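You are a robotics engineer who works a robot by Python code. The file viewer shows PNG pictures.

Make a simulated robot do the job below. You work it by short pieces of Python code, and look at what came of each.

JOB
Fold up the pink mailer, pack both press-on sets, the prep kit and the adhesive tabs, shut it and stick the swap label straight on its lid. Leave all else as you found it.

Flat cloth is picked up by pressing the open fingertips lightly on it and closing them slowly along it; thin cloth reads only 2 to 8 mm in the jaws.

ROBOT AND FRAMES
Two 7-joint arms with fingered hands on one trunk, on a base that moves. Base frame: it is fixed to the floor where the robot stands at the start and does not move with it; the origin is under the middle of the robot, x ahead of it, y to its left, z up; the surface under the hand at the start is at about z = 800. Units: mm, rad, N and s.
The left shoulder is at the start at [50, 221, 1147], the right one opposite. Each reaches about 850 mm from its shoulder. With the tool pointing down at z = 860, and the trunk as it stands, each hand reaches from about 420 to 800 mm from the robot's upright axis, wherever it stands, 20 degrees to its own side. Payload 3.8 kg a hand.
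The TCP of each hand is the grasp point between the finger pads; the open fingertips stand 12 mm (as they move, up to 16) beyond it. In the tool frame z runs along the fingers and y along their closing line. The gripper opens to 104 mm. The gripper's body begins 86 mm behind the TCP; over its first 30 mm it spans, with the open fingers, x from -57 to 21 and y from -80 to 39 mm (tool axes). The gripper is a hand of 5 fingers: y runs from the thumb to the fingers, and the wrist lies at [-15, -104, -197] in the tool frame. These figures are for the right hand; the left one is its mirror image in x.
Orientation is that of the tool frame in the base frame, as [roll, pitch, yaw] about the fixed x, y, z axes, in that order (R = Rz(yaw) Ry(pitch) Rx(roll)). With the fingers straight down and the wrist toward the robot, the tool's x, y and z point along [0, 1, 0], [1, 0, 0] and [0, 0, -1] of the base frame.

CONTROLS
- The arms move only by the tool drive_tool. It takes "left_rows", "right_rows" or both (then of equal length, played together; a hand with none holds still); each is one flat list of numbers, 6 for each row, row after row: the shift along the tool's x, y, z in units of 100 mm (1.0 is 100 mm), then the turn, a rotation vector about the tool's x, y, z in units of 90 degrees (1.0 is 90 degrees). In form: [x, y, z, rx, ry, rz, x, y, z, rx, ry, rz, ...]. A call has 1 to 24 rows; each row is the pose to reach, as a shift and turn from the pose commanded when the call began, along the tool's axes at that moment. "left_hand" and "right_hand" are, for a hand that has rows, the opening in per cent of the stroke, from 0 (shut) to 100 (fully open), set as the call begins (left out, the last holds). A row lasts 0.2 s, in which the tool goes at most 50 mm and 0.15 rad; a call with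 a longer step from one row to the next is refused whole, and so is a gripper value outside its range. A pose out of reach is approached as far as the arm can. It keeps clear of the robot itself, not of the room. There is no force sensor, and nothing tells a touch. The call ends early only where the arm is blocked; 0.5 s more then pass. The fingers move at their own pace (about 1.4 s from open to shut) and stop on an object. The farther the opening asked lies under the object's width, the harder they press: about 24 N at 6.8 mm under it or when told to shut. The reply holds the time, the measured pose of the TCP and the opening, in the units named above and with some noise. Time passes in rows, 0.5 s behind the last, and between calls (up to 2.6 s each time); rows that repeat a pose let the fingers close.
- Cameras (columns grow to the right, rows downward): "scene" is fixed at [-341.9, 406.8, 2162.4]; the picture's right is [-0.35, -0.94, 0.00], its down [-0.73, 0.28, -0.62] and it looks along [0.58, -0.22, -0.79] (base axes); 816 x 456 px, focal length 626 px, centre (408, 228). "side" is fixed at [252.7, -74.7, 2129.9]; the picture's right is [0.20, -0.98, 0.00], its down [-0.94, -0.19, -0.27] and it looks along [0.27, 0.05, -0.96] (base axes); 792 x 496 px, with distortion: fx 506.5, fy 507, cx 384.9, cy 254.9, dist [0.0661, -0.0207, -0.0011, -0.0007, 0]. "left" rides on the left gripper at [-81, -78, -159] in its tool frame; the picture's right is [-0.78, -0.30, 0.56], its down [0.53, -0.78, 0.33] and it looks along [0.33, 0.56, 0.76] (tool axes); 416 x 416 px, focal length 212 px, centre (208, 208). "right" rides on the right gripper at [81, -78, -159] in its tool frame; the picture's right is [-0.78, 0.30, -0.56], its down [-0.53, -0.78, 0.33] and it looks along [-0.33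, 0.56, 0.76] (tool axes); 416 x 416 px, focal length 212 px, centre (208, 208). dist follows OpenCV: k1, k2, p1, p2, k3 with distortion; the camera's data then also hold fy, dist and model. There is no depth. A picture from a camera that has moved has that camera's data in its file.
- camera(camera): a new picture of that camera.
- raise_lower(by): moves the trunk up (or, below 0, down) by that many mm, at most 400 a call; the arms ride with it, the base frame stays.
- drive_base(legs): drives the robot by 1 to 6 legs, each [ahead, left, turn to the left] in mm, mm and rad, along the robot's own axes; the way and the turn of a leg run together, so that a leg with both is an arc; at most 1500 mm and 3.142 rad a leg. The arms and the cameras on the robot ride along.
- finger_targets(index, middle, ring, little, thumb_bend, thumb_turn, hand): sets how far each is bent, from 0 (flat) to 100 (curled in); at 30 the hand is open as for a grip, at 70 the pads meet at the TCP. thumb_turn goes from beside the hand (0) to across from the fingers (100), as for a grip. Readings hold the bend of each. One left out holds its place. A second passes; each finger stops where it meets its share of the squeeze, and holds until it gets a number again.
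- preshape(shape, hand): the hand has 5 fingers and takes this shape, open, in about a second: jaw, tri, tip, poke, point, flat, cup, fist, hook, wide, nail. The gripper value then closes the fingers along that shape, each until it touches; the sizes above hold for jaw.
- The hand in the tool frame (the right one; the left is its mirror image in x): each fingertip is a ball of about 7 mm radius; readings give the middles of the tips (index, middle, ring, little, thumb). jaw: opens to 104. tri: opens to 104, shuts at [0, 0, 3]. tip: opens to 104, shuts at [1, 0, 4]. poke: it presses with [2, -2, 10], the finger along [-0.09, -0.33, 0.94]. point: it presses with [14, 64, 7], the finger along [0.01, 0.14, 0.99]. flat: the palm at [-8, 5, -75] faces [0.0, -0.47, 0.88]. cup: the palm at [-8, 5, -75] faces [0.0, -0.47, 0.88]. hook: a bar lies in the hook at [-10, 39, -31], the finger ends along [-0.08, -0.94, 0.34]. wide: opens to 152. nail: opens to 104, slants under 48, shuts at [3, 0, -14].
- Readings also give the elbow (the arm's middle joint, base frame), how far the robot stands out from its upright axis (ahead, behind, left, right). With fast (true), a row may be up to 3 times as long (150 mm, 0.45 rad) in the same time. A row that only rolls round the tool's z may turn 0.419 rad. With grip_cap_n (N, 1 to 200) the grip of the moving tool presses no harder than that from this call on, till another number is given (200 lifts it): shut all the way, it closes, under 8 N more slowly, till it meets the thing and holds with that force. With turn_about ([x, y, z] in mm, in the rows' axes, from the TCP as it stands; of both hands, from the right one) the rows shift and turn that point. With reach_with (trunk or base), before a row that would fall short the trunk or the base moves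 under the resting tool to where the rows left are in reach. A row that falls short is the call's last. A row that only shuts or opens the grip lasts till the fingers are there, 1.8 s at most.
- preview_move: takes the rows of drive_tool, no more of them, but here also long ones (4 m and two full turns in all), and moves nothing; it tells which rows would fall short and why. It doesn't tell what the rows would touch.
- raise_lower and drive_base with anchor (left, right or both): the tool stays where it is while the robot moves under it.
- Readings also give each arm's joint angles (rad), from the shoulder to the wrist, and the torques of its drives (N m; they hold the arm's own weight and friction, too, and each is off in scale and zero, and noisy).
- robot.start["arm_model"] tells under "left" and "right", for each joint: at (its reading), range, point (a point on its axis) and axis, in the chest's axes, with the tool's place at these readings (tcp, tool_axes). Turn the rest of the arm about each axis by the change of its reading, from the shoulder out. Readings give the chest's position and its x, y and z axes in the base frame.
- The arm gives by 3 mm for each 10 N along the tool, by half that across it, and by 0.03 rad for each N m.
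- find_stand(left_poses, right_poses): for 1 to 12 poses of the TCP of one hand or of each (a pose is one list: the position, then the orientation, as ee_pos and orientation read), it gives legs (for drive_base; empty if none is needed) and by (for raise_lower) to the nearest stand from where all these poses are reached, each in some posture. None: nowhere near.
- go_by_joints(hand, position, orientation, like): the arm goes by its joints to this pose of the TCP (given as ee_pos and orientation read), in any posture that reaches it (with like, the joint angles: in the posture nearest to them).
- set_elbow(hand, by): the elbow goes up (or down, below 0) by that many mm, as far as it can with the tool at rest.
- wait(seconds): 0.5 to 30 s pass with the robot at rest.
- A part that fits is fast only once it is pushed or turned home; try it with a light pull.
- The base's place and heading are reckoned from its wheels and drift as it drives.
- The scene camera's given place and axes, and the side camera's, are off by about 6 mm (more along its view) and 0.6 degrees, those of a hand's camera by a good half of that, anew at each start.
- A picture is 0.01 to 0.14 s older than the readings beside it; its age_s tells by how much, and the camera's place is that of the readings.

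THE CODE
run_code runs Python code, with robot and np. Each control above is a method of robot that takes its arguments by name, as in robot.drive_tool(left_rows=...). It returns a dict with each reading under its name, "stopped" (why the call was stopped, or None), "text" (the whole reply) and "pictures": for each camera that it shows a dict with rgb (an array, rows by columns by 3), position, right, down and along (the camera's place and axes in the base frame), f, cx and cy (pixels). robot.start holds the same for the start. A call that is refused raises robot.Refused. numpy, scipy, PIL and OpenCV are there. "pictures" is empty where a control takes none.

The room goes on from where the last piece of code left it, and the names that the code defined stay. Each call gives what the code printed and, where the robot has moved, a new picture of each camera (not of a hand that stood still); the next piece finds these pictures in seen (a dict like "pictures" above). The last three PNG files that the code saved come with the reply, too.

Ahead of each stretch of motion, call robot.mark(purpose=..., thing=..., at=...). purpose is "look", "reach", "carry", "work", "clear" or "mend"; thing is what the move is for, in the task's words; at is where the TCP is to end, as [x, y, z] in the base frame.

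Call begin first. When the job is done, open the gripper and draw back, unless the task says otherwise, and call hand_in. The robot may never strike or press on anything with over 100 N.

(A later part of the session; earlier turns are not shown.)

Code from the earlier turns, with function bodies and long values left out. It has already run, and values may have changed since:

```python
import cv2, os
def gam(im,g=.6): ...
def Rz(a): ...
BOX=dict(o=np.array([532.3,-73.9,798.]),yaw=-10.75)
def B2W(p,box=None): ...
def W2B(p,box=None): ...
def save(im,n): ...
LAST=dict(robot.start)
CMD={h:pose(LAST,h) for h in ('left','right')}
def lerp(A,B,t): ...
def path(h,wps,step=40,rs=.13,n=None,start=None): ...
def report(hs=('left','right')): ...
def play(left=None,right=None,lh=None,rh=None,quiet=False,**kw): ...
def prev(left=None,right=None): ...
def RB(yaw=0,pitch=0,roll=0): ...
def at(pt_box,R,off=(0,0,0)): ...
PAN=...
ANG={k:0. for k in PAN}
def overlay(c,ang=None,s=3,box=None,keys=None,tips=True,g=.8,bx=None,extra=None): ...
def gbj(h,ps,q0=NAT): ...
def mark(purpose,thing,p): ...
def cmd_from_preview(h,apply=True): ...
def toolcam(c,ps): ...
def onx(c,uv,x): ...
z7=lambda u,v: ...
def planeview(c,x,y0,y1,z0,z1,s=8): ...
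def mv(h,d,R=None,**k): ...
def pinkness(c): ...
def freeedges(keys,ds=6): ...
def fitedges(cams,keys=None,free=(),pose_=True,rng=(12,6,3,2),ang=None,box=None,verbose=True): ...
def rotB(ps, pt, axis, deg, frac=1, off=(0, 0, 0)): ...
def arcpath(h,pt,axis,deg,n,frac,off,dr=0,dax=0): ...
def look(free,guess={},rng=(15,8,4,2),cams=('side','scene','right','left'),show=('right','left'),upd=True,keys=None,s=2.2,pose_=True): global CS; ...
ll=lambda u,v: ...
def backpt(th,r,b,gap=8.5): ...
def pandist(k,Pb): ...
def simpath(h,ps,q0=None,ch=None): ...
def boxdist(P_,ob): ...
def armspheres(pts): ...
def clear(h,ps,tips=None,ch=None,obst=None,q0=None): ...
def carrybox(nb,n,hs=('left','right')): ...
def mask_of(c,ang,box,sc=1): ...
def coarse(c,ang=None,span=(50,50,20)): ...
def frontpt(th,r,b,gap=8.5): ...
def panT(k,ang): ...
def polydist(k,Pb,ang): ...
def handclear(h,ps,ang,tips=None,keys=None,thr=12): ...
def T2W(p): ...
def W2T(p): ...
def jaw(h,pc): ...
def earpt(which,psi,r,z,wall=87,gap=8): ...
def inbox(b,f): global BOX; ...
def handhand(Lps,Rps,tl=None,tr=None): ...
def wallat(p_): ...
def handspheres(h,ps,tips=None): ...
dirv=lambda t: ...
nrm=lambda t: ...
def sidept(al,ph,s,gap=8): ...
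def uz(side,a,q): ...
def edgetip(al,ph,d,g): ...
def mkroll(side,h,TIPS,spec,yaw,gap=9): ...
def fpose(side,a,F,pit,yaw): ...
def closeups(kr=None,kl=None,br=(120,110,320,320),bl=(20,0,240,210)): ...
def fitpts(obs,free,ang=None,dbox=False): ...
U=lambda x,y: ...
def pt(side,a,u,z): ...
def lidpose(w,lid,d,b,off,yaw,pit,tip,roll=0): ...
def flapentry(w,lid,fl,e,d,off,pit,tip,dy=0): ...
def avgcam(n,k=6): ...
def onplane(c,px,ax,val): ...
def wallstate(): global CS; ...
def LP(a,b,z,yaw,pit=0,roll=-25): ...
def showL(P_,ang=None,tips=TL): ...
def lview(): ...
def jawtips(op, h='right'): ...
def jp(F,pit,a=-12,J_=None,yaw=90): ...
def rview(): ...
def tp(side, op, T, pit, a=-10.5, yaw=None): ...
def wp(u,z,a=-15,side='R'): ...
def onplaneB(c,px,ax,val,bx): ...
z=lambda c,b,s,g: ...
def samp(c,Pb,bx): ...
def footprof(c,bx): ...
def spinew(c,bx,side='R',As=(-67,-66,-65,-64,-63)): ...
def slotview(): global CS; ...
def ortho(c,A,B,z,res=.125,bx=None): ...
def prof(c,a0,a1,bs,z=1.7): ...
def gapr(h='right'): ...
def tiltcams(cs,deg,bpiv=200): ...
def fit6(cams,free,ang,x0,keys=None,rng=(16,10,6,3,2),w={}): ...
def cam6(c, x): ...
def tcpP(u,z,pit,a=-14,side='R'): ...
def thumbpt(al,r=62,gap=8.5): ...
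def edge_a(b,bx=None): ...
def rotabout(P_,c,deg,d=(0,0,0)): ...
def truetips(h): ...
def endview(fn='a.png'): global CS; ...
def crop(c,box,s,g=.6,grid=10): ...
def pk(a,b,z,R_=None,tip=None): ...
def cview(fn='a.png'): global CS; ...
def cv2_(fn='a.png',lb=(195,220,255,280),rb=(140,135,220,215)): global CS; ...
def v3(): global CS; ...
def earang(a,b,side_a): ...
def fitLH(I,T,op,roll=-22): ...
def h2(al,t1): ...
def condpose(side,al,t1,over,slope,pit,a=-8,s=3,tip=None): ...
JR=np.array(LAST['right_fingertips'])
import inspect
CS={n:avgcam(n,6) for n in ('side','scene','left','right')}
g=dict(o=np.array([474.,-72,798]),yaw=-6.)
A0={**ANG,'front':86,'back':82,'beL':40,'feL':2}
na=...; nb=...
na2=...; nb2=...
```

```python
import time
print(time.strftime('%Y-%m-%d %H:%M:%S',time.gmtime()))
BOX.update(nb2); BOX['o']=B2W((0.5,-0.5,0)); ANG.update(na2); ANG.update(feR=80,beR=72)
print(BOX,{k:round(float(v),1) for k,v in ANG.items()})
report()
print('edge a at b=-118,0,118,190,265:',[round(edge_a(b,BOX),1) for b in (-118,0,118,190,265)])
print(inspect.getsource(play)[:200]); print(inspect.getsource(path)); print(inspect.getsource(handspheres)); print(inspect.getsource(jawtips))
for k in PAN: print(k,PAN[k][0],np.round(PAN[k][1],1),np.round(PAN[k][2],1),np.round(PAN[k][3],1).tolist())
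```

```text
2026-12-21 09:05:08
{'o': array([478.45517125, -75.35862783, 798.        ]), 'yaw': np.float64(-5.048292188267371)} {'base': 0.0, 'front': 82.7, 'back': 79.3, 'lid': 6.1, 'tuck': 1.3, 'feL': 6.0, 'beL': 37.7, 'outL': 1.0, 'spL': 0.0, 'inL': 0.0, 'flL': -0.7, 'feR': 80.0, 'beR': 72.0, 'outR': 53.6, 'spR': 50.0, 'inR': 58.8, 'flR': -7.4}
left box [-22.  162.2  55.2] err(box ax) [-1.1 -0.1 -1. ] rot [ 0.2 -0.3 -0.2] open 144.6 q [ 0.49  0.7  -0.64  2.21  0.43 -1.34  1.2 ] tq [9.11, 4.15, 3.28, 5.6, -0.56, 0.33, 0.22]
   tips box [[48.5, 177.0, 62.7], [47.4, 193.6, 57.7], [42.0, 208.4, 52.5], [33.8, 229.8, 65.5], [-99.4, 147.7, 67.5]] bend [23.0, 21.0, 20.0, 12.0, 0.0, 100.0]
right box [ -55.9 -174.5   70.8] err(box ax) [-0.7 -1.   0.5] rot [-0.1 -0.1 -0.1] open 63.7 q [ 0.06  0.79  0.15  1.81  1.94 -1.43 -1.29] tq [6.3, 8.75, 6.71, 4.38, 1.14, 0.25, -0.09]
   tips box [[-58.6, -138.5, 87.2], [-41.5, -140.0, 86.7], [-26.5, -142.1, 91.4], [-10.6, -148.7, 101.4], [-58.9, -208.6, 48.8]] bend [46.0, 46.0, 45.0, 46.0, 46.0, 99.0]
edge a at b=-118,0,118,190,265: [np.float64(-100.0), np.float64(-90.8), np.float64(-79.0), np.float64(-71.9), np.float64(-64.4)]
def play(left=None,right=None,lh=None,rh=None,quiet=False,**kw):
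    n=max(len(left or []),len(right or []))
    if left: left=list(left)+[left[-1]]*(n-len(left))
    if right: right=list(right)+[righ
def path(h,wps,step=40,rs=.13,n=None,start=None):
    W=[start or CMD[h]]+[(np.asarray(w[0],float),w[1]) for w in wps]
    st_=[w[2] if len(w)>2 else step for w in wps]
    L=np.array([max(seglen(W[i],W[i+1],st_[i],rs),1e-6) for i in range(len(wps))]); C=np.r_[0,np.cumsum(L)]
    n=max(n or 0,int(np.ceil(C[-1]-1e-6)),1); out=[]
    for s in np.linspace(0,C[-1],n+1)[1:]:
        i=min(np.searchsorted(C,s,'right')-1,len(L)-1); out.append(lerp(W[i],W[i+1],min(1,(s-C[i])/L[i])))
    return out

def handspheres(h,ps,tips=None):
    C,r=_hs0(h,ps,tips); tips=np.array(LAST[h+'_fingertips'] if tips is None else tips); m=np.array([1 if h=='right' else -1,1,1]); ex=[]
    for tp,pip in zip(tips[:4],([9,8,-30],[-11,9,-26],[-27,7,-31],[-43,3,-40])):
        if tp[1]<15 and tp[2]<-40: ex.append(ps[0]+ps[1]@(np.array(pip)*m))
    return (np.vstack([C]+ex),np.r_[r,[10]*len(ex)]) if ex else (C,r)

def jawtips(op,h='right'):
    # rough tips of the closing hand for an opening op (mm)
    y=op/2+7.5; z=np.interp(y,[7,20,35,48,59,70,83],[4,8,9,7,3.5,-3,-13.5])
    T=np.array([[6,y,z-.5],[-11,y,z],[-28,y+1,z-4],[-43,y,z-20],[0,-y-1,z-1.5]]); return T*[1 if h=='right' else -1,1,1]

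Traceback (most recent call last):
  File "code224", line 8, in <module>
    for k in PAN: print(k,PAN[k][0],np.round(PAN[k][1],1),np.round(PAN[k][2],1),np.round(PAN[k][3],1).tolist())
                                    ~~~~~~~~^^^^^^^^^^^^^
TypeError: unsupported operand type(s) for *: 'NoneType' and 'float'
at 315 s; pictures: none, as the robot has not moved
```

```python
for k in ('feR','beR','inR','flR','tuck','lid','front'): print(k,np.round(PAN[k][3],1).tolist())
TLa=jawtips(80,'left')
for pit in (-10,-15,-20):
  for fa in (0,5,10):
    P_=at((fa,62,12),RB(0,pit,0),TLa[1]); tb=W2B(P_[0]+TLa@P_[1].T)
    print(pit,fa,'T',tb[4].round(0),handclear('left',P_,{**ANG,'front':90},TLa,thr=15))
print(JR)
```

```text
feR [[-77.0, -115.5], [-77.0, -182.0], [-81.0, -185.0], [-130.5, -185.0], [-143.0, -160.0], [-145.5, -115.5]]
beR [[77.0, -115.5], [77.0, -182.0], [81.0, -185.0], [130.0, -185.0], [142.5, -160.0], [145.0, -115.5]]
inR [[-71.5, -199.0], [-69.0, -269.5], [-53.0, -269.5], [-52.0, -272.0], [-26.0, -272.0], [-25.0, -269.5], [25.0, -269.5], [26.0, -272.0], [52.0, -272.0], [53.0, -269.5], [69.0, -269.5], [71.5, -199.0]]
flR [[149.5, -107.5], [151.0, -120.0], [159.0, -136.0], [176.0, -151.0], [211.0, -171.5], [263.0, -171.5], [285.0, -107.5]]
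tuck [[290.7, -103.0], [342.0, -103.0], [354.0, -98.0], [359.5, -86.0], [359.5, 86.0], [354.0, 98.0], [342.0, 103.0], [290.7, 103.0]]
lid [[146.8, -107.5], [290.7, -107.5], [290.7, 107.5], [146.8, 107.5]]
front [[-74.2, -115.5], [-147.5, -115.5], [-147.5, 115.5], [-74.2, 115.5]]
-10 0 T [-94.  51.  30.] {'base': (2.2, 23), 'front': (-6.9, 40)}
-10 5 T [-89.  51.  30.] {'base': (2.2, 23), 'front': (-8.1, 40)}
-10 10 T [-84.  51.  30.] {'base': (2.2, 23), 'front': (-7.9, 39)}
-15 0 T [-92.  51.  38.] {'base': (2.2, 23), 'front': (-4.0, 40)}
-15 5 T [-87.  51.  38.] {'base': (2.2, 23), 'front': (-6.7, 39)}
-15 10 T [-82.  51.  38.] {'base': (2.2, 23), 'front': (-7.3, 39)}
-20 0 T [-90.  51.  46.] {'base': (2.2, 23), 'front': (-6.1, 39)}
-20 5 T [-85.  51.  46.] {'base': (2.2, 23), 'front': (-7.9, 39)}
-20 10 T [-80.  51.  46.] {'base': (2.2, 23), 'front': (-3.5, 38)}
[[  5.7  39.1   3.6]
 [-11.4  38.8   4. ]
 [-26.6  40.4  -0.4]
 [-43.   40.9 -11.6]
 [  0.1 -40.6   2. ]]
at 315 s; pictures: none, as the robot has not moved
```

```python
RA=RB(0,-20,0)
PL=lambda fa,z,b=62: at((fa,b,z),RA,TLa[1])
p0,R0=CMD['left']
w1=(p0+Rz(BOX['yaw'])@np.array([-4,8,22.]),R0); w2=lerp((p0+Rz(BOX['yaw'])@np.array([-32,0,26.]),R0),(p0+Rz(BOX['yaw'])@np.array([-32,0,26.]),RA),.3)
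L1=path('left',[w1,w2],step=28)
L2=path('left',[PL(-22,52,140),PL(-22,36,90),PL(-22,22)],start=L1[-1],step=32)
Rh=condpose('R',53,50,-9,18,30,a=-10,s=4)
R1=path('right',[Rh],step=15)
for P_ in L1: print('L1',handclear('left',P_,ANG))
for P_ in L2: print('L2',W2B(P_[0]).round(0),handclear('left',P_,ANG,TLa))
for P_ in R1: print('R',W2B(P_[0]+P_[1]@JR[1]).round(0),handclear('right',P_,ANG))
print(handhand(L2,R1,TLa,JR)); _=prev(L1+L2,R1)
```

```text
L1 {}
L1 {}
L1 {}
L2 [-56. 152.  80.] {}
L2 [-60. 142.  78.] {}
L2 [-63. 132.  76.] {}
L2 [-64. 108.  68.] {}
L2 [-64.  79.  59.] {}
L2 [-64.  51.  45.] {'front': (6.8, 39)}
R [ -31. -148.   85.] {'inR': (4.5, 23)}
R [ -20. -157.   84.] {'spR': (8.4, 23), 'inR': (6.0, 23)}
R [ -10. -165.   82.] {'spR': (7.4, 23), 'inR': (7.4, 23)}
141
every row is in reach
at 315 s; pictures: scene, side
```

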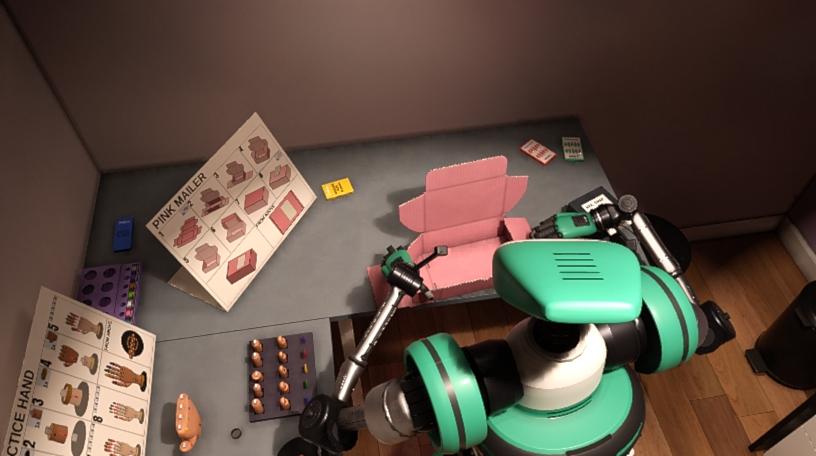

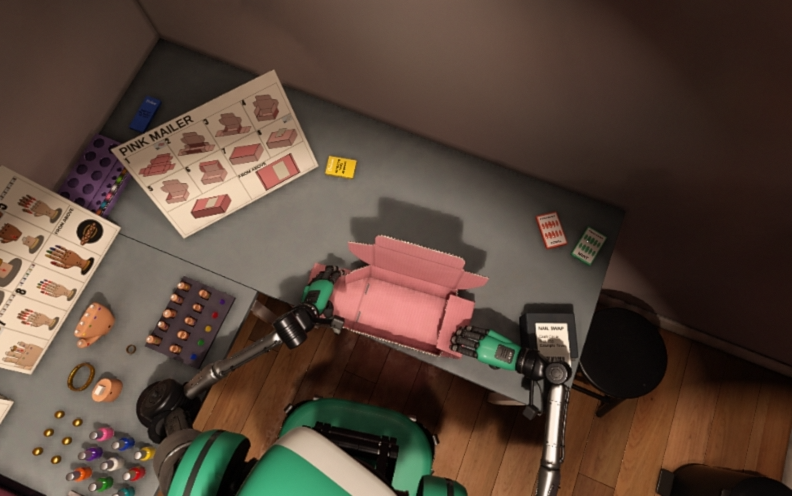

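```python
print(clear('right',[Rh,condpose('R',62,115,15,11,30,a=-10,s=3)]))
mark('reach','pink mailer (hold its floor and front wall)',L2[-1])
play(left=L1,quiet=True)
play(left=L2,right=[CMD['right']]*2+path('right',[Rh],n=4),lh=52)
nb,na=look(['front','back','lid','beL','feL','outR','inR'],rng=(8,4,2),upd=False)
```

```text
right n 2 ikerr 0.0 q [ 0.29  0.77 -0.04  1.57  1.93 -1.52 -1.41] elbow [ 112. -423.  943.] min elbow z 943 {('stand', 'hand'): (30, 1, 12), ('label', 'hand'): (36, 1, 13), ('table', 'hand'): (16, 1, 38)}
[(array([ 0.29918412,  0.81568285,  0.01317006,  1.54769682,  1.97642903,
       -1.5734866 , -1.40717212]), np.float64(8.038873388460929e-14), np.float64(2.3197246302017204e-14), array([[  50.33157365, -151.6       , 1146.3002487 ],
       [  50.39960029, -220.60000197, 1146.3716662 ],
       [  59.852863  , -284.32881539, 1087.08284631],
       [ 111.08034339, -433.4836922 ,  953.67018582],
       [ 217.30174466, -457.65983507,  949.41953556],
       [ 437.64499998, -463.3742593 ,  983.11427091],
       [ 442.13860012, -412.93544981,  961.61603715]])), (array([ 0.29379485,  0.7689771 , -0.03629654,  1.56582879,  1.93057681,
       -1.51788894, -1.41351086]), np.float64(1.1718571004216928e-13), np.float64(1.744045047145298e-14), array([[  50.33157365, -151.6       , 1146.3002487 ],
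       [  50.39994739, -220.600002  , 1146.3713039 ],
       [  59.9756458 , -281.45624042, 1084.15623944],
       [ 111.65711638, -422.86906557,  942.7284894 ],
       [ 218.85682462, -441.00547576,  934.67658406],
       [ 440.07092245, -435.91265351,  962.19977574],
       [ 444.56449573, -385.47394248,  940.70130537]]))]
["left joints allow a turn about the tool's z of: [4.014, -1.745]"]
["left joints allow a turn about the tool's z of: [2.967, -2.269]", "right joints allow a turn about the tool's z of: [4.014, -1.92]"]
left box [-65.   49.3  44.4] err(box ax) [-0.8 -1.7 -0.5] rot [-0.1 -0.1 -0.1] open 78.3 q [ 0.88  0.27 -0.99  1.88  0.56 -1.85  1.01] tq [11.67, -1.22, 2.95, 5.07, -0.39, 0.07, 0.25]
   tips box [[-22.8, 43.6, 24.1], [-23.6, 60.1, 25.4], [-21.5, 76.3, 28.4], [-15.2, 92.2, 40.8], [-111.1, 49.0, 57.1]] bend [40.0, 40.0, 40.0, 40.0, 40.0, 99.0]
right box [ -20.7 -200.6   66.3] err(box ax) [ 0.7  0.3 -0.3] rot [ 0.1  0.  -0.1] open 63.7 q [ 0.3   0.8   0.02  1.55  1.96 -1.58 -1.4 ] tq [8.38, 8.83, 6.81, 4.3, 1.29, 0.17, -0.07]
   tips box [[-26.3, -165.0, 82.8], [-9.2, -165.1, 82.3], [6.0, -166.0, 86.9], [22.4, -171.2, 96.8], [-20.9, -234.8, 44.2]] bend [46.0, 46.0, 45.0, 46.0, 46.0, 99.0]
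fit [477.4 -73.4 798. ] -5.14 {'front': np.float64(82.4), 'back': np.float64(78.9), 'lid': np.float64(6.4), 'beL': np.float64(33.5), 'feL': np.float64(4.3), 'outR': np.float64(54.2), 'inR': np.float64(55.0)} n [215, 186, 163, 69] med 0.3
at 319 s; pictures: scene, right, left, side, a.png
```

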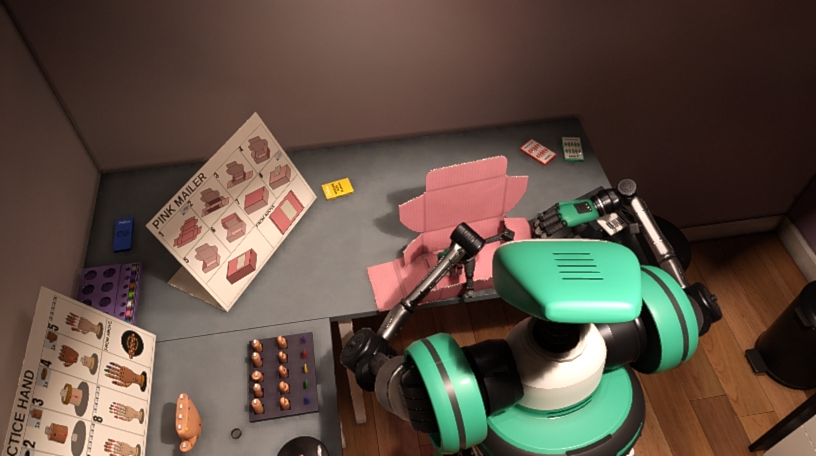

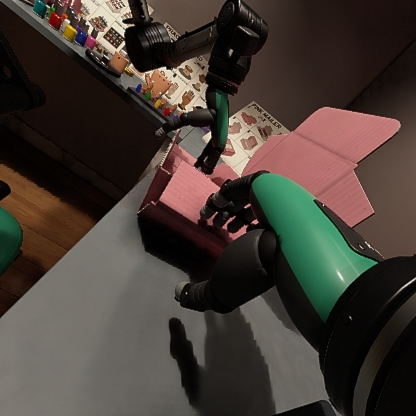

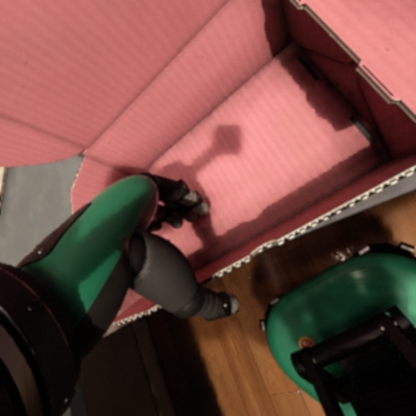

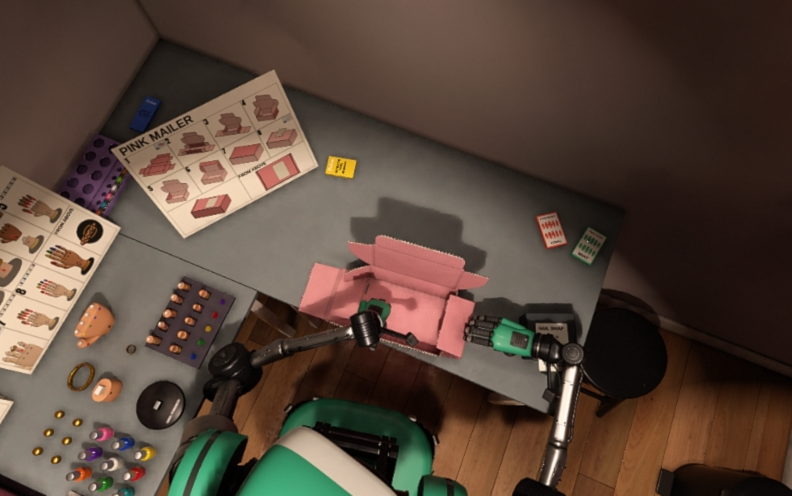

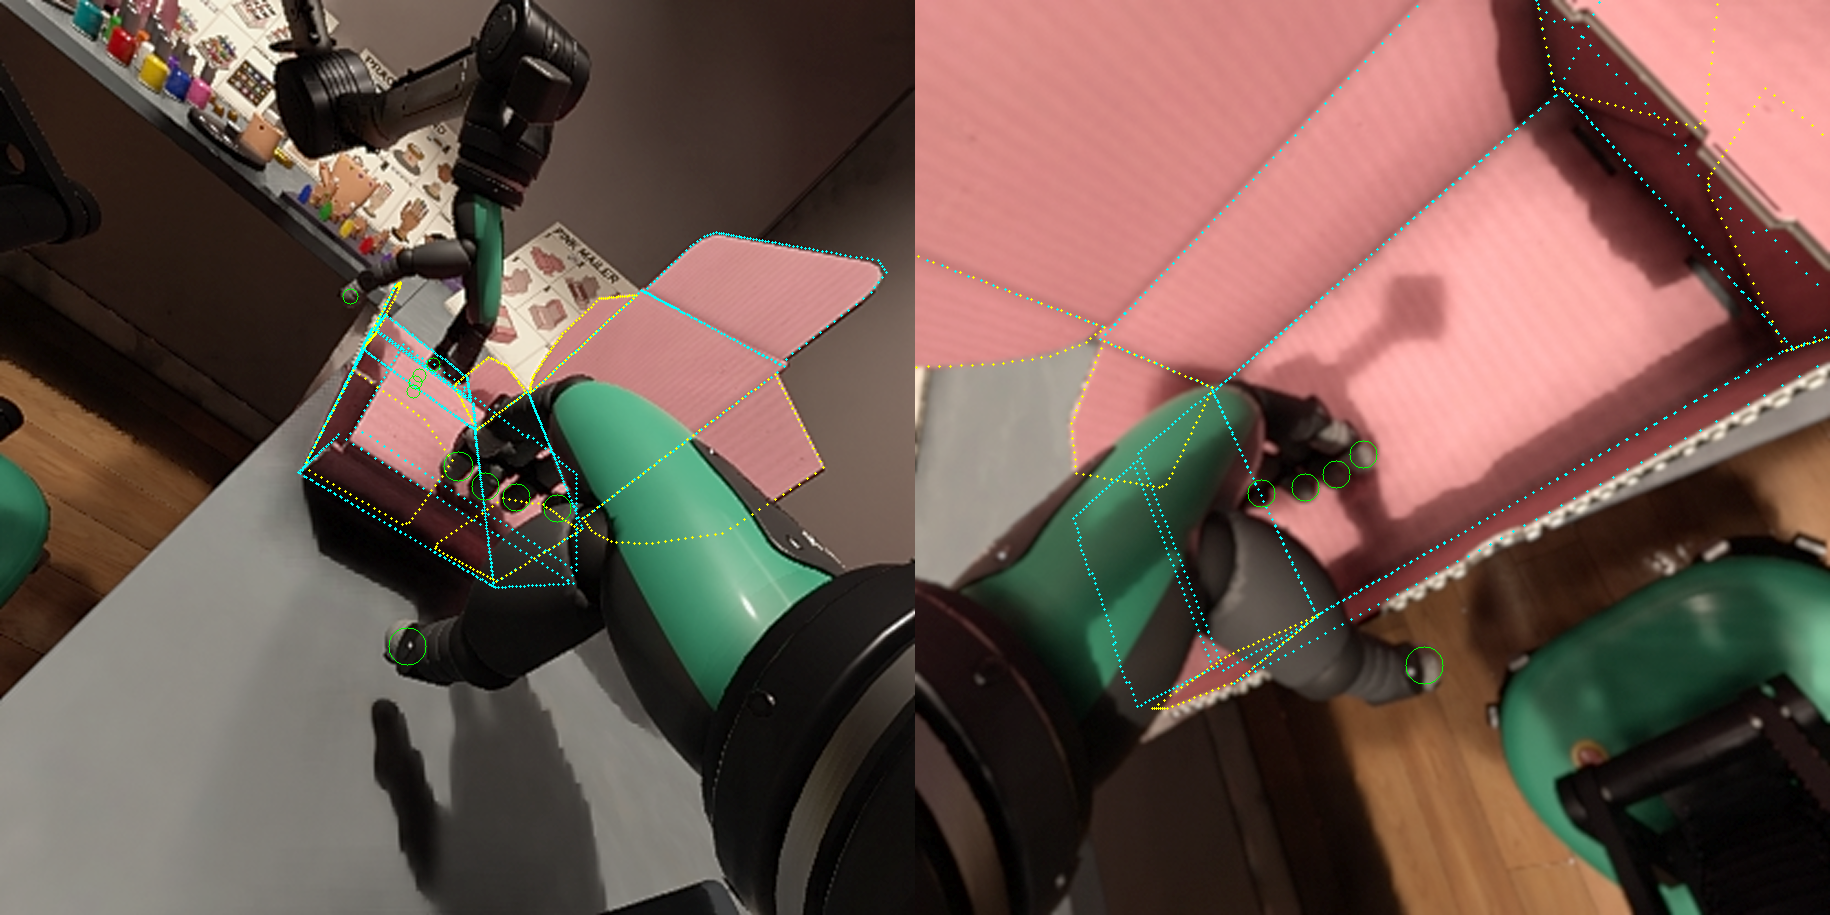

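```python
BOX.update(o=(BOX['o']+nb['o'])/2,yaw=nb['yaw']); ANG.update(na)
TLa=np.array(LAST['left_fingertips']); print(TLa)
Lp=mv('left',(0,0,-11),n=2)+mv('left',(0,0,-18),n=1)
Rc=condpose('R',54,55,1,14,30,a=-10,s=4)
mark('work','pink mailer (crease the right wall)',Rc)
play(left=Lp,right=[CMD['right']]+path('right',[Rc],n=3))
```

```text
[[ -5.6  46.6   4.7]
 [ 10.9  45.4   3.7]
 [ 27.1  46.3   0.2]
 [ 43.   48.  -13.7]
 [ -0.4 -47.6   3.7]]
["left joints allow a turn about the tool's z of: [2.793, -2.269]", "right joints allow a turn about the tool's z of: [3.84, -1.92]"]
left box [-63.6  48.4  30.5] err(box ax) [ 0.1 -1.6  3.6] rot [-0.5 -1.1  0.1] open 75.9 q [ 0.87  0.29 -1.02  1.88  0.54 -1.8   1.02] tq [7.9, -0.14, -0.18, 3.61, 0.1, -0.35, 0.29]
   tips box [[-23.3, 42.3, 12.5], [-22.2, 59.5, 12.3], [-20.0, 75.5, 15.2], [-13.9, 91.5, 27.7], [-109.9, 47.9, 42.4]] bend [41.0, 41.0, 40.0, 40.0, 40.0, 99.0]
right box [ -20.6 -194.5   61.5] err(box ax) [ 0.8 -1.8  2.5] rot [ 0.5 -0.2  0.1] open 63.2 q [ 0.3   0.78  0.01  1.55  1.95 -1.57 -1.41] tq [6.21, 6.74, 4.06, 4.01, 0.29, 0.16, -0.18]
   tips box [[-26.4, -159.0, 78.2], [-9.4, -161.0, 78.6], [5.9, -159.8, 82.4], [22.2, -165.0, 92.4], [-20.6, -228.4, 39.2]] bend [46.0, 47.0, 45.0, 46.0, 46.0, 99.0]
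at 320 s; pictures: scene, right, left, side
```

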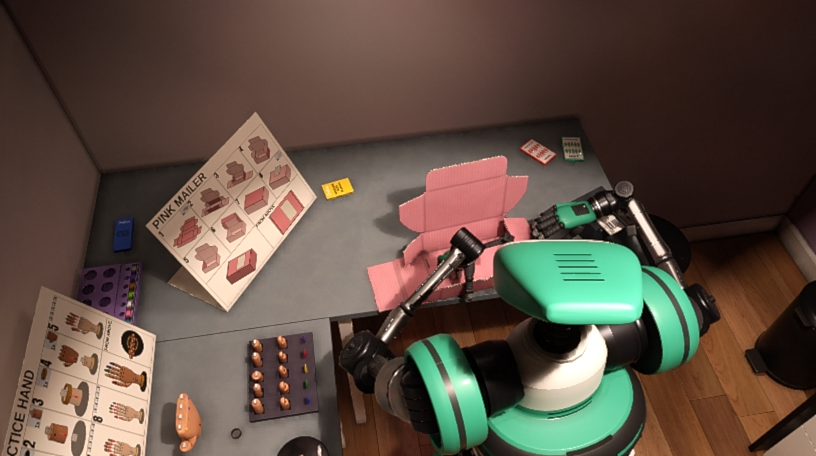

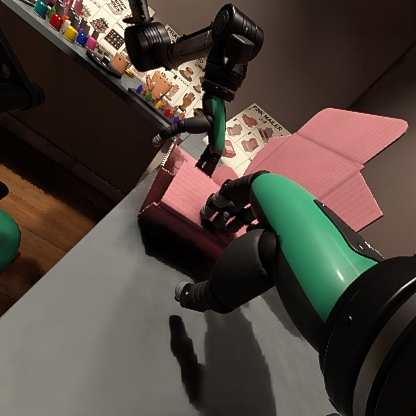

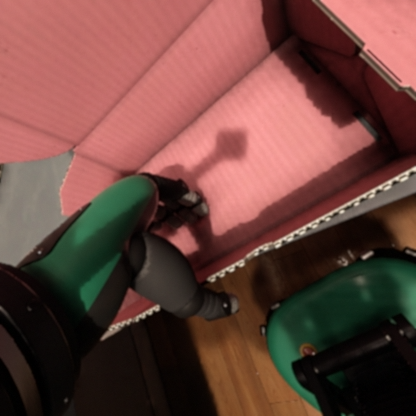

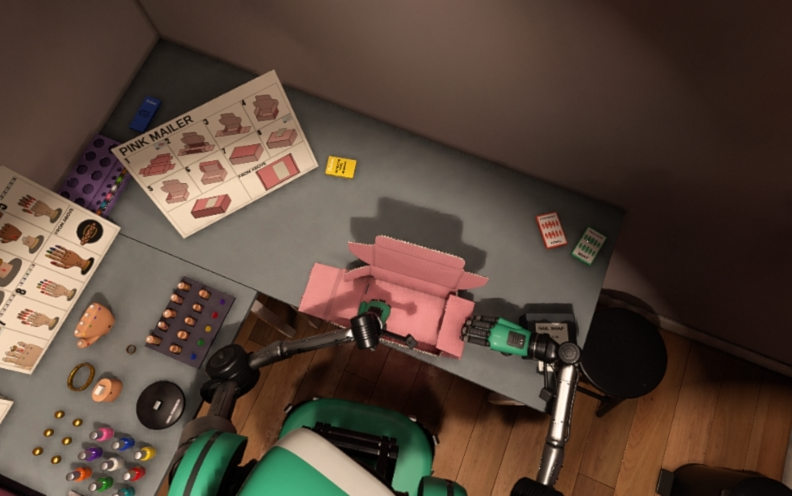

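```python
CS={n:avgcam(n,5) for n in ('side','scene','left','right')}
nb,na=fitedges(list(CS.values()),free=['front','back','lid','outR','spR','inR'],rng=(6,4,2))
save(np.hstack([crop(CS['right'],(120,130,280,290),6,g=.5),overlay(CS['right'],na,s=6,box=(120,130,280,290),g=.55,keys=['outR','spR','inR','front','feR'],bx=nb)]),'a.png')
save(np.hstack([crop(CS['side'],(410,280,510,380),9,g=.8),overlay(CS['side'],na,s=9,box=(410,280,510,380),g=.8,keys=['outR','spR','inR','front','feR'],bx=nb)]),'b.png')
```

```text
fit [477.6 -73.1 798. ] -5.22 {'front': np.float64(81.8), 'back': np.float64(79.0), 'lid': np.float64(6.5), 'outR': np.float64(52.8), 'spR': np.float64(73.5), 'inR': np.float64(27.9)} n [211, 195, 66, 154] med 0.35
at 320 s; pictures: a.png, b.png
```

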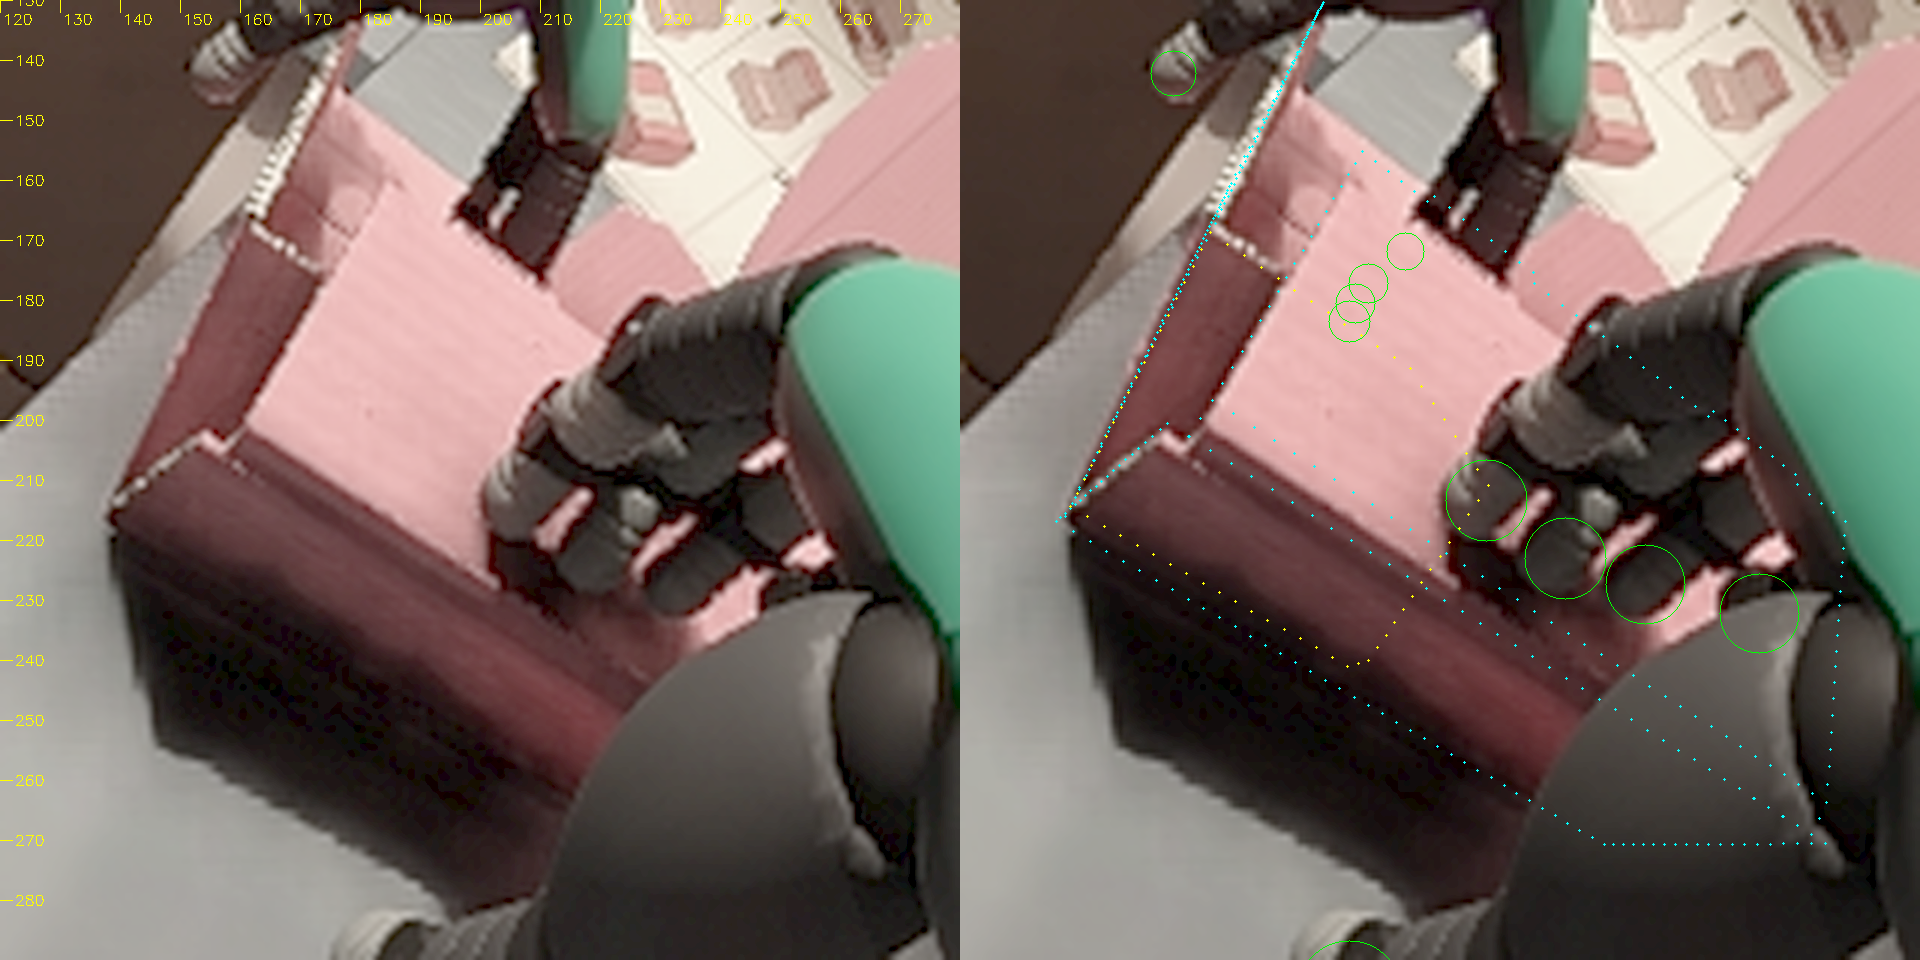

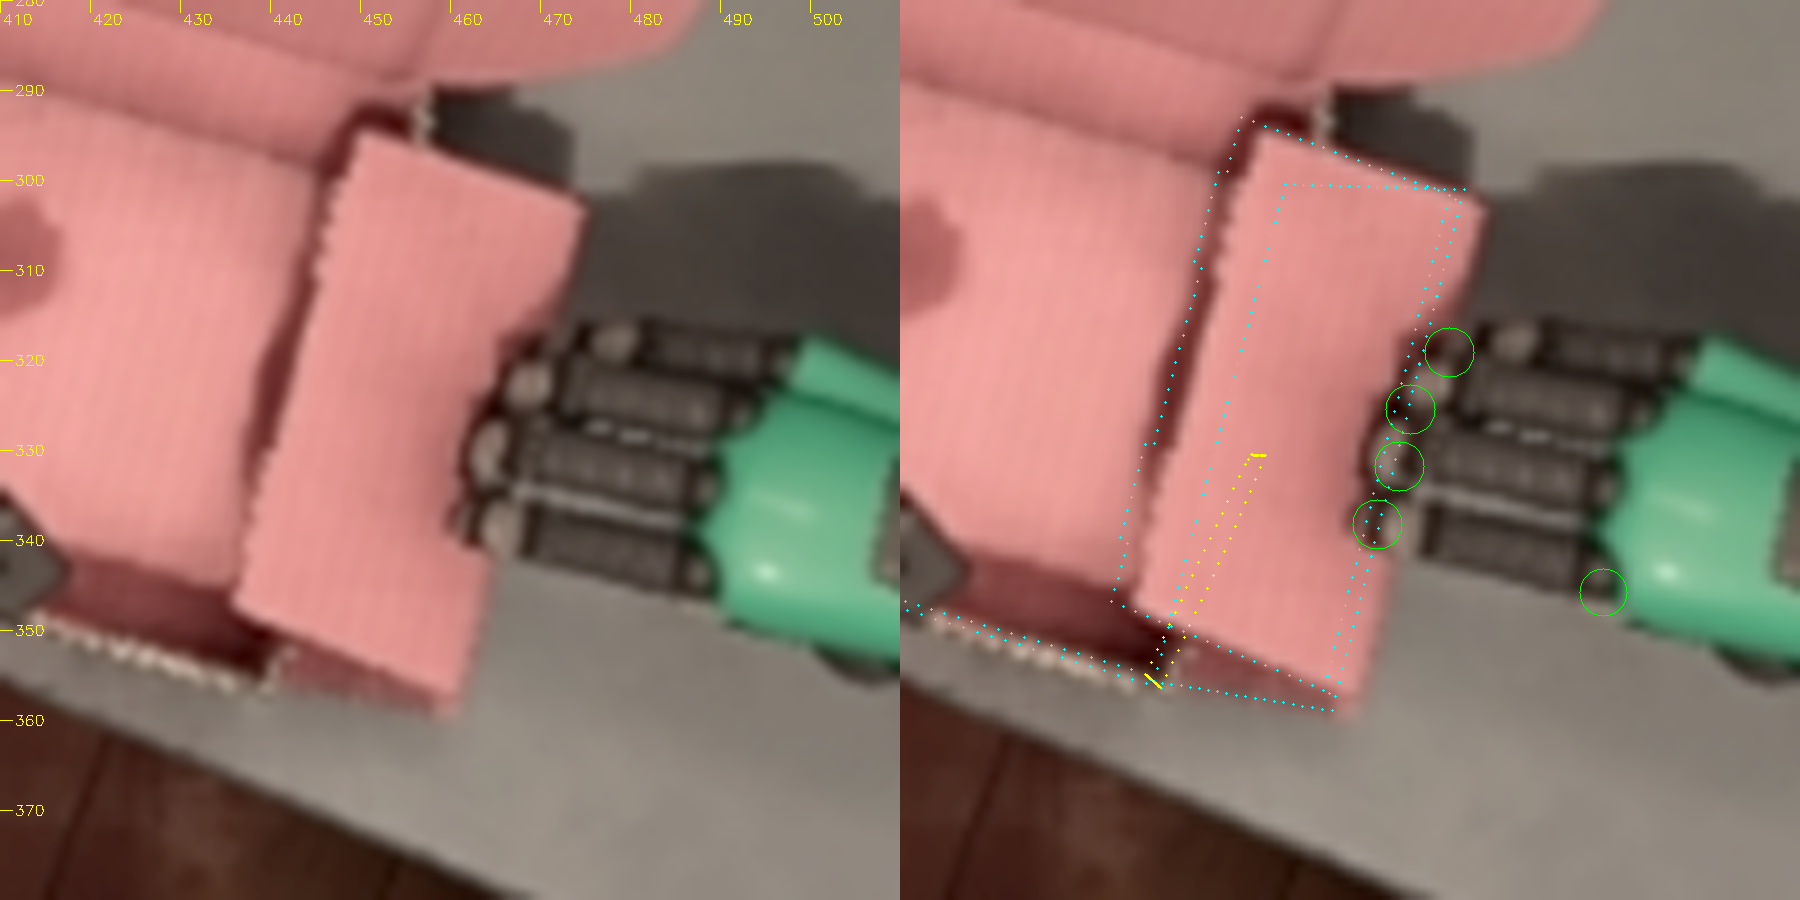

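```python
cp=lambda al,t1,ov,sl: condpose('R',al,t1,ov,sl,30,a=-10,s=4)
W=[cp(58,65,2.5,16),cp(62,76,4,14),cp(62,90,6.5,14),cp(62,102,9,14),cp(62,112,11,14)]
play(right=W+[W[-1]])
CS={n:avgcam(n,4) for n in ('side','scene','left','right')}
nb,na=fitedges(list(CS.values()),free=['front','back','lid','outR','spR','inR'],rng=(6,4,2),ang={**ANG,'outR':62,'spR':105,'inR':0,'front':86})
save(np.hstack([crop(CS['right'],(120,130,280,290),6,g=.5),overlay(CS['right'],na,s=6,box=(120,130,280,290),g=.55,keys=['outR','spR','inR','front','feR'],bx=nb)]),'a.png')
```

```text
["right joints allow a turn about the tool's z of: [3.84, -1.92]"]
right box [ -21.2 -178.    62.6] err(box ax) [ 0.2 -3.1 12.8] rot [ 2.4 -1.2  0. ] open 68.4 q [ 0.29  0.75  0.01  1.57  1.96 -1.54 -1.41] tq [-0.6, 6.22, -2.71, 0.54, -4.19, -0.8, -0.22]
   tips box [[-27.5, -140.9, 81.4], [-10.0, -138.3, 82.8], [5.0, -144.1, 85.1], [21.3, -149.7, 95.1], [-20.9, -211.1, 39.1]] bend [44.0, 42.0, 45.0, 46.0, 45.0, 99.0]
fit [477.2 -72.9 798. ] -5.17 {'front': np.float64(82.6), 'back': np.float64(80.0), 'lid': np.float64(6.5), 'outR': np.float64(62.9), 'spR': np.float64(71.7), 'inR': np.float64(33.5)} n [203, 184, 66, 147] med 0.33
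at 323 s; pictures: scene, right, left, side, a.png
```

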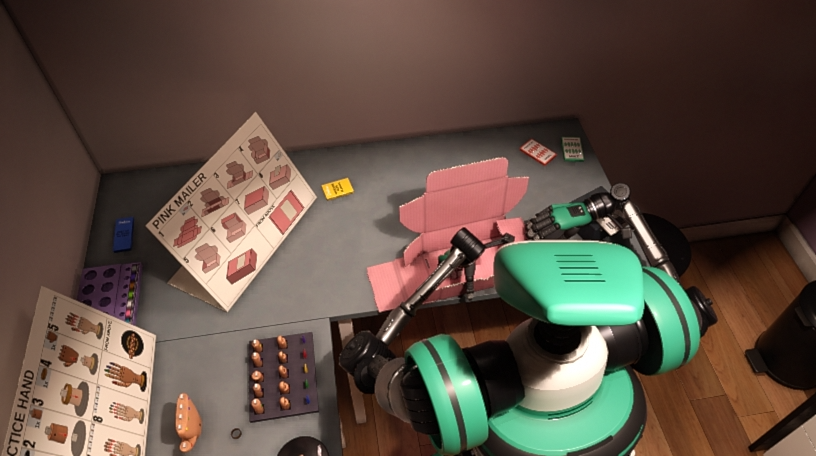

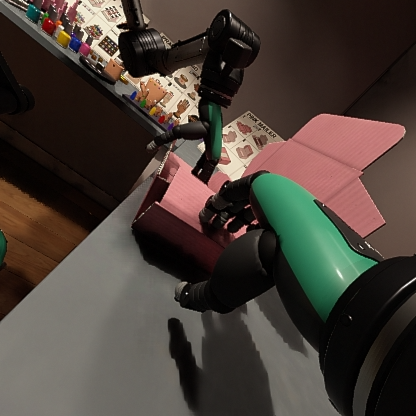

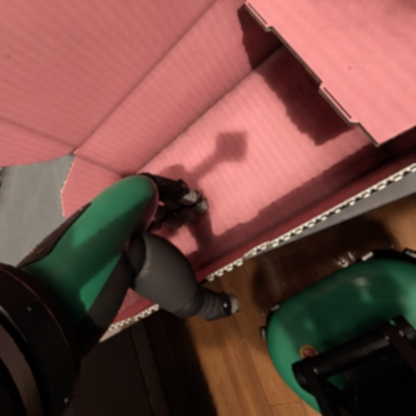

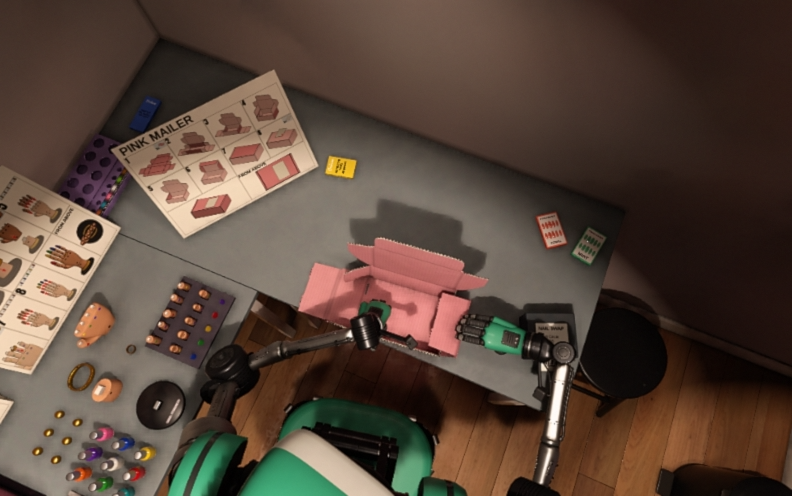

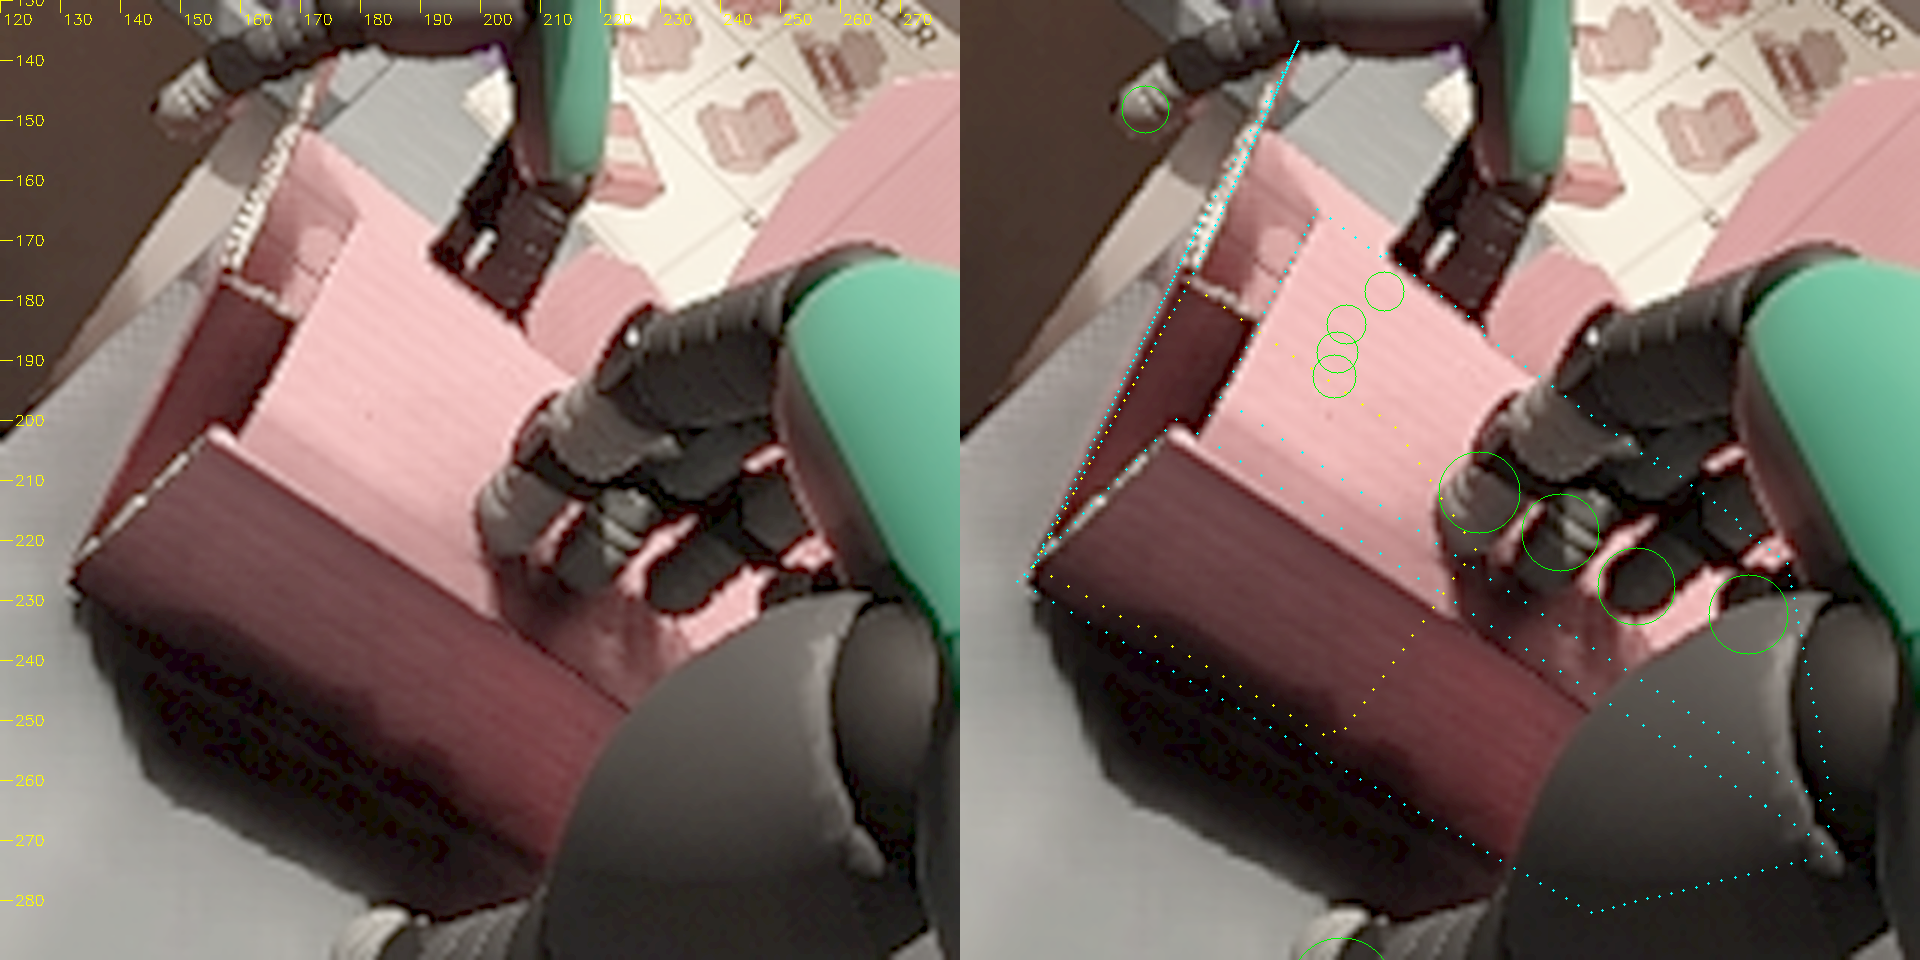

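```python
TR=np.array(LAST['right_fingertips']); print(TR); tipL=np.r_[TR[1,0],TR[:2,1:].mean(0)]
I=CS['right']['rgb'].astype(float)
for nm,(x,y) in dict(inner=(185,200),inner2=(175,195),spine=(178,210),spine2=(186,215),strip=(178,215),outer=(175,230)).items(): print(nm,I[y,x])
cp=lambda al,t1,ov,sl: condpose('R',al,t1,ov,sl,30,a=-10,s=8,tip=tipL)
W=[cp(61,90,6,15),cp(58,88,4,18),cp(54,88,3.5,22),cp(51,92,4.5,24),cp(50,102,8,26),cp(50,112,11,27)]
for P_ in [CMD['right']]+W: print(W2B(P_[0]+P_[1]@tipL).round(1),W2B(P_[0]+P_[1]@TR[4]).round(1))
play(right=W+[W[-1]])
CS={n:avgcam(n,4) for n in ('side','scene','left','right')}
nb,na=fitedges(list(CS.values()),free=['front','back','lid','outR','spR','inR'],rng=(6,4,2),ang={**ANG,'outR':51,'spR':105,'inR':0,'front':83})
save(np.hstack([crop(CS['right'],(120,130,280,290),6,g=.5),overlay(CS['right'],na,s=6,box=(120,130,280,290),g=.55,keys=['outR','spR','inR','front','feR'],bx=nb)]),'a.png')
```

```text
[[  6.   41.4   3.9]
 [-11.5  44.2   4.4]
 [-26.6  40.4  -0.4]
 [-43.   40.9 -11.6]
 [  0.1 -40.6   2. ]]
inner [228. 144. 142.]
inner2 [232. 149. 146.]
spine [179. 106. 104.]
spine2 [165.  92.  92.]
strip [170. 100. 100.]
outer [50. 21. 22.]
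[  -9.9 -135.7   67.6] [ -21.5 -209.    27.8]
[ -10.  -139.7   73.3] [ -21.6 -213.    33.4]
[ -10.  -144.6   74. ] [ -21.6 -217.9   34.1]
[ -10.  -150.    72.4] [ -21.6 -223.3   32.5]
[ -10.  -152.6   69.4] [ -21.6 -225.9   29.6]
[ -10.  -151.    65.2] [ -21.6 -224.3   25.3]
[ -10.  -148.8   61.9] [ -21.6 -222.1   22. ]
["right joints allow a turn about the tool's z of: [3.84, -1.92]"]
right box [ -21.7 -189.7   53. ] err(box ax) [-0.2 -1.7  8.9] rot [ 1.3 -0.8 -0.2] open 68.3 q [ 0.28  0.76  0.02  1.54  1.95 -1.56 -1.44] tq [3.84, 5.79, 0.49, 3.49, -1.15, -0.13, -0.2]
   tips box [[-28.0, -153.7, 70.0], [-10.9, -147.1, 73.5], [4.7, -155.4, 74.7], [21.0, -160.9, 84.7], [-21.7, -223.3, 30.2]] bend [45.0, 39.0, 45.0, 46.0, 45.0, 99.0]
fit [476.5 -63.5 798. ] -4.35 {'front': np.float64(85.4), 'back': np.float64(84.1), 'lid': np.float64(6.0), 'outR': np.float64(42.9), 'spR': np.float64(84.7), 'inR': np.float64(21.5)} n [143, 159, 61, 89] med 0.43
at 326 s; pictures: scene, right, side, a.png
```

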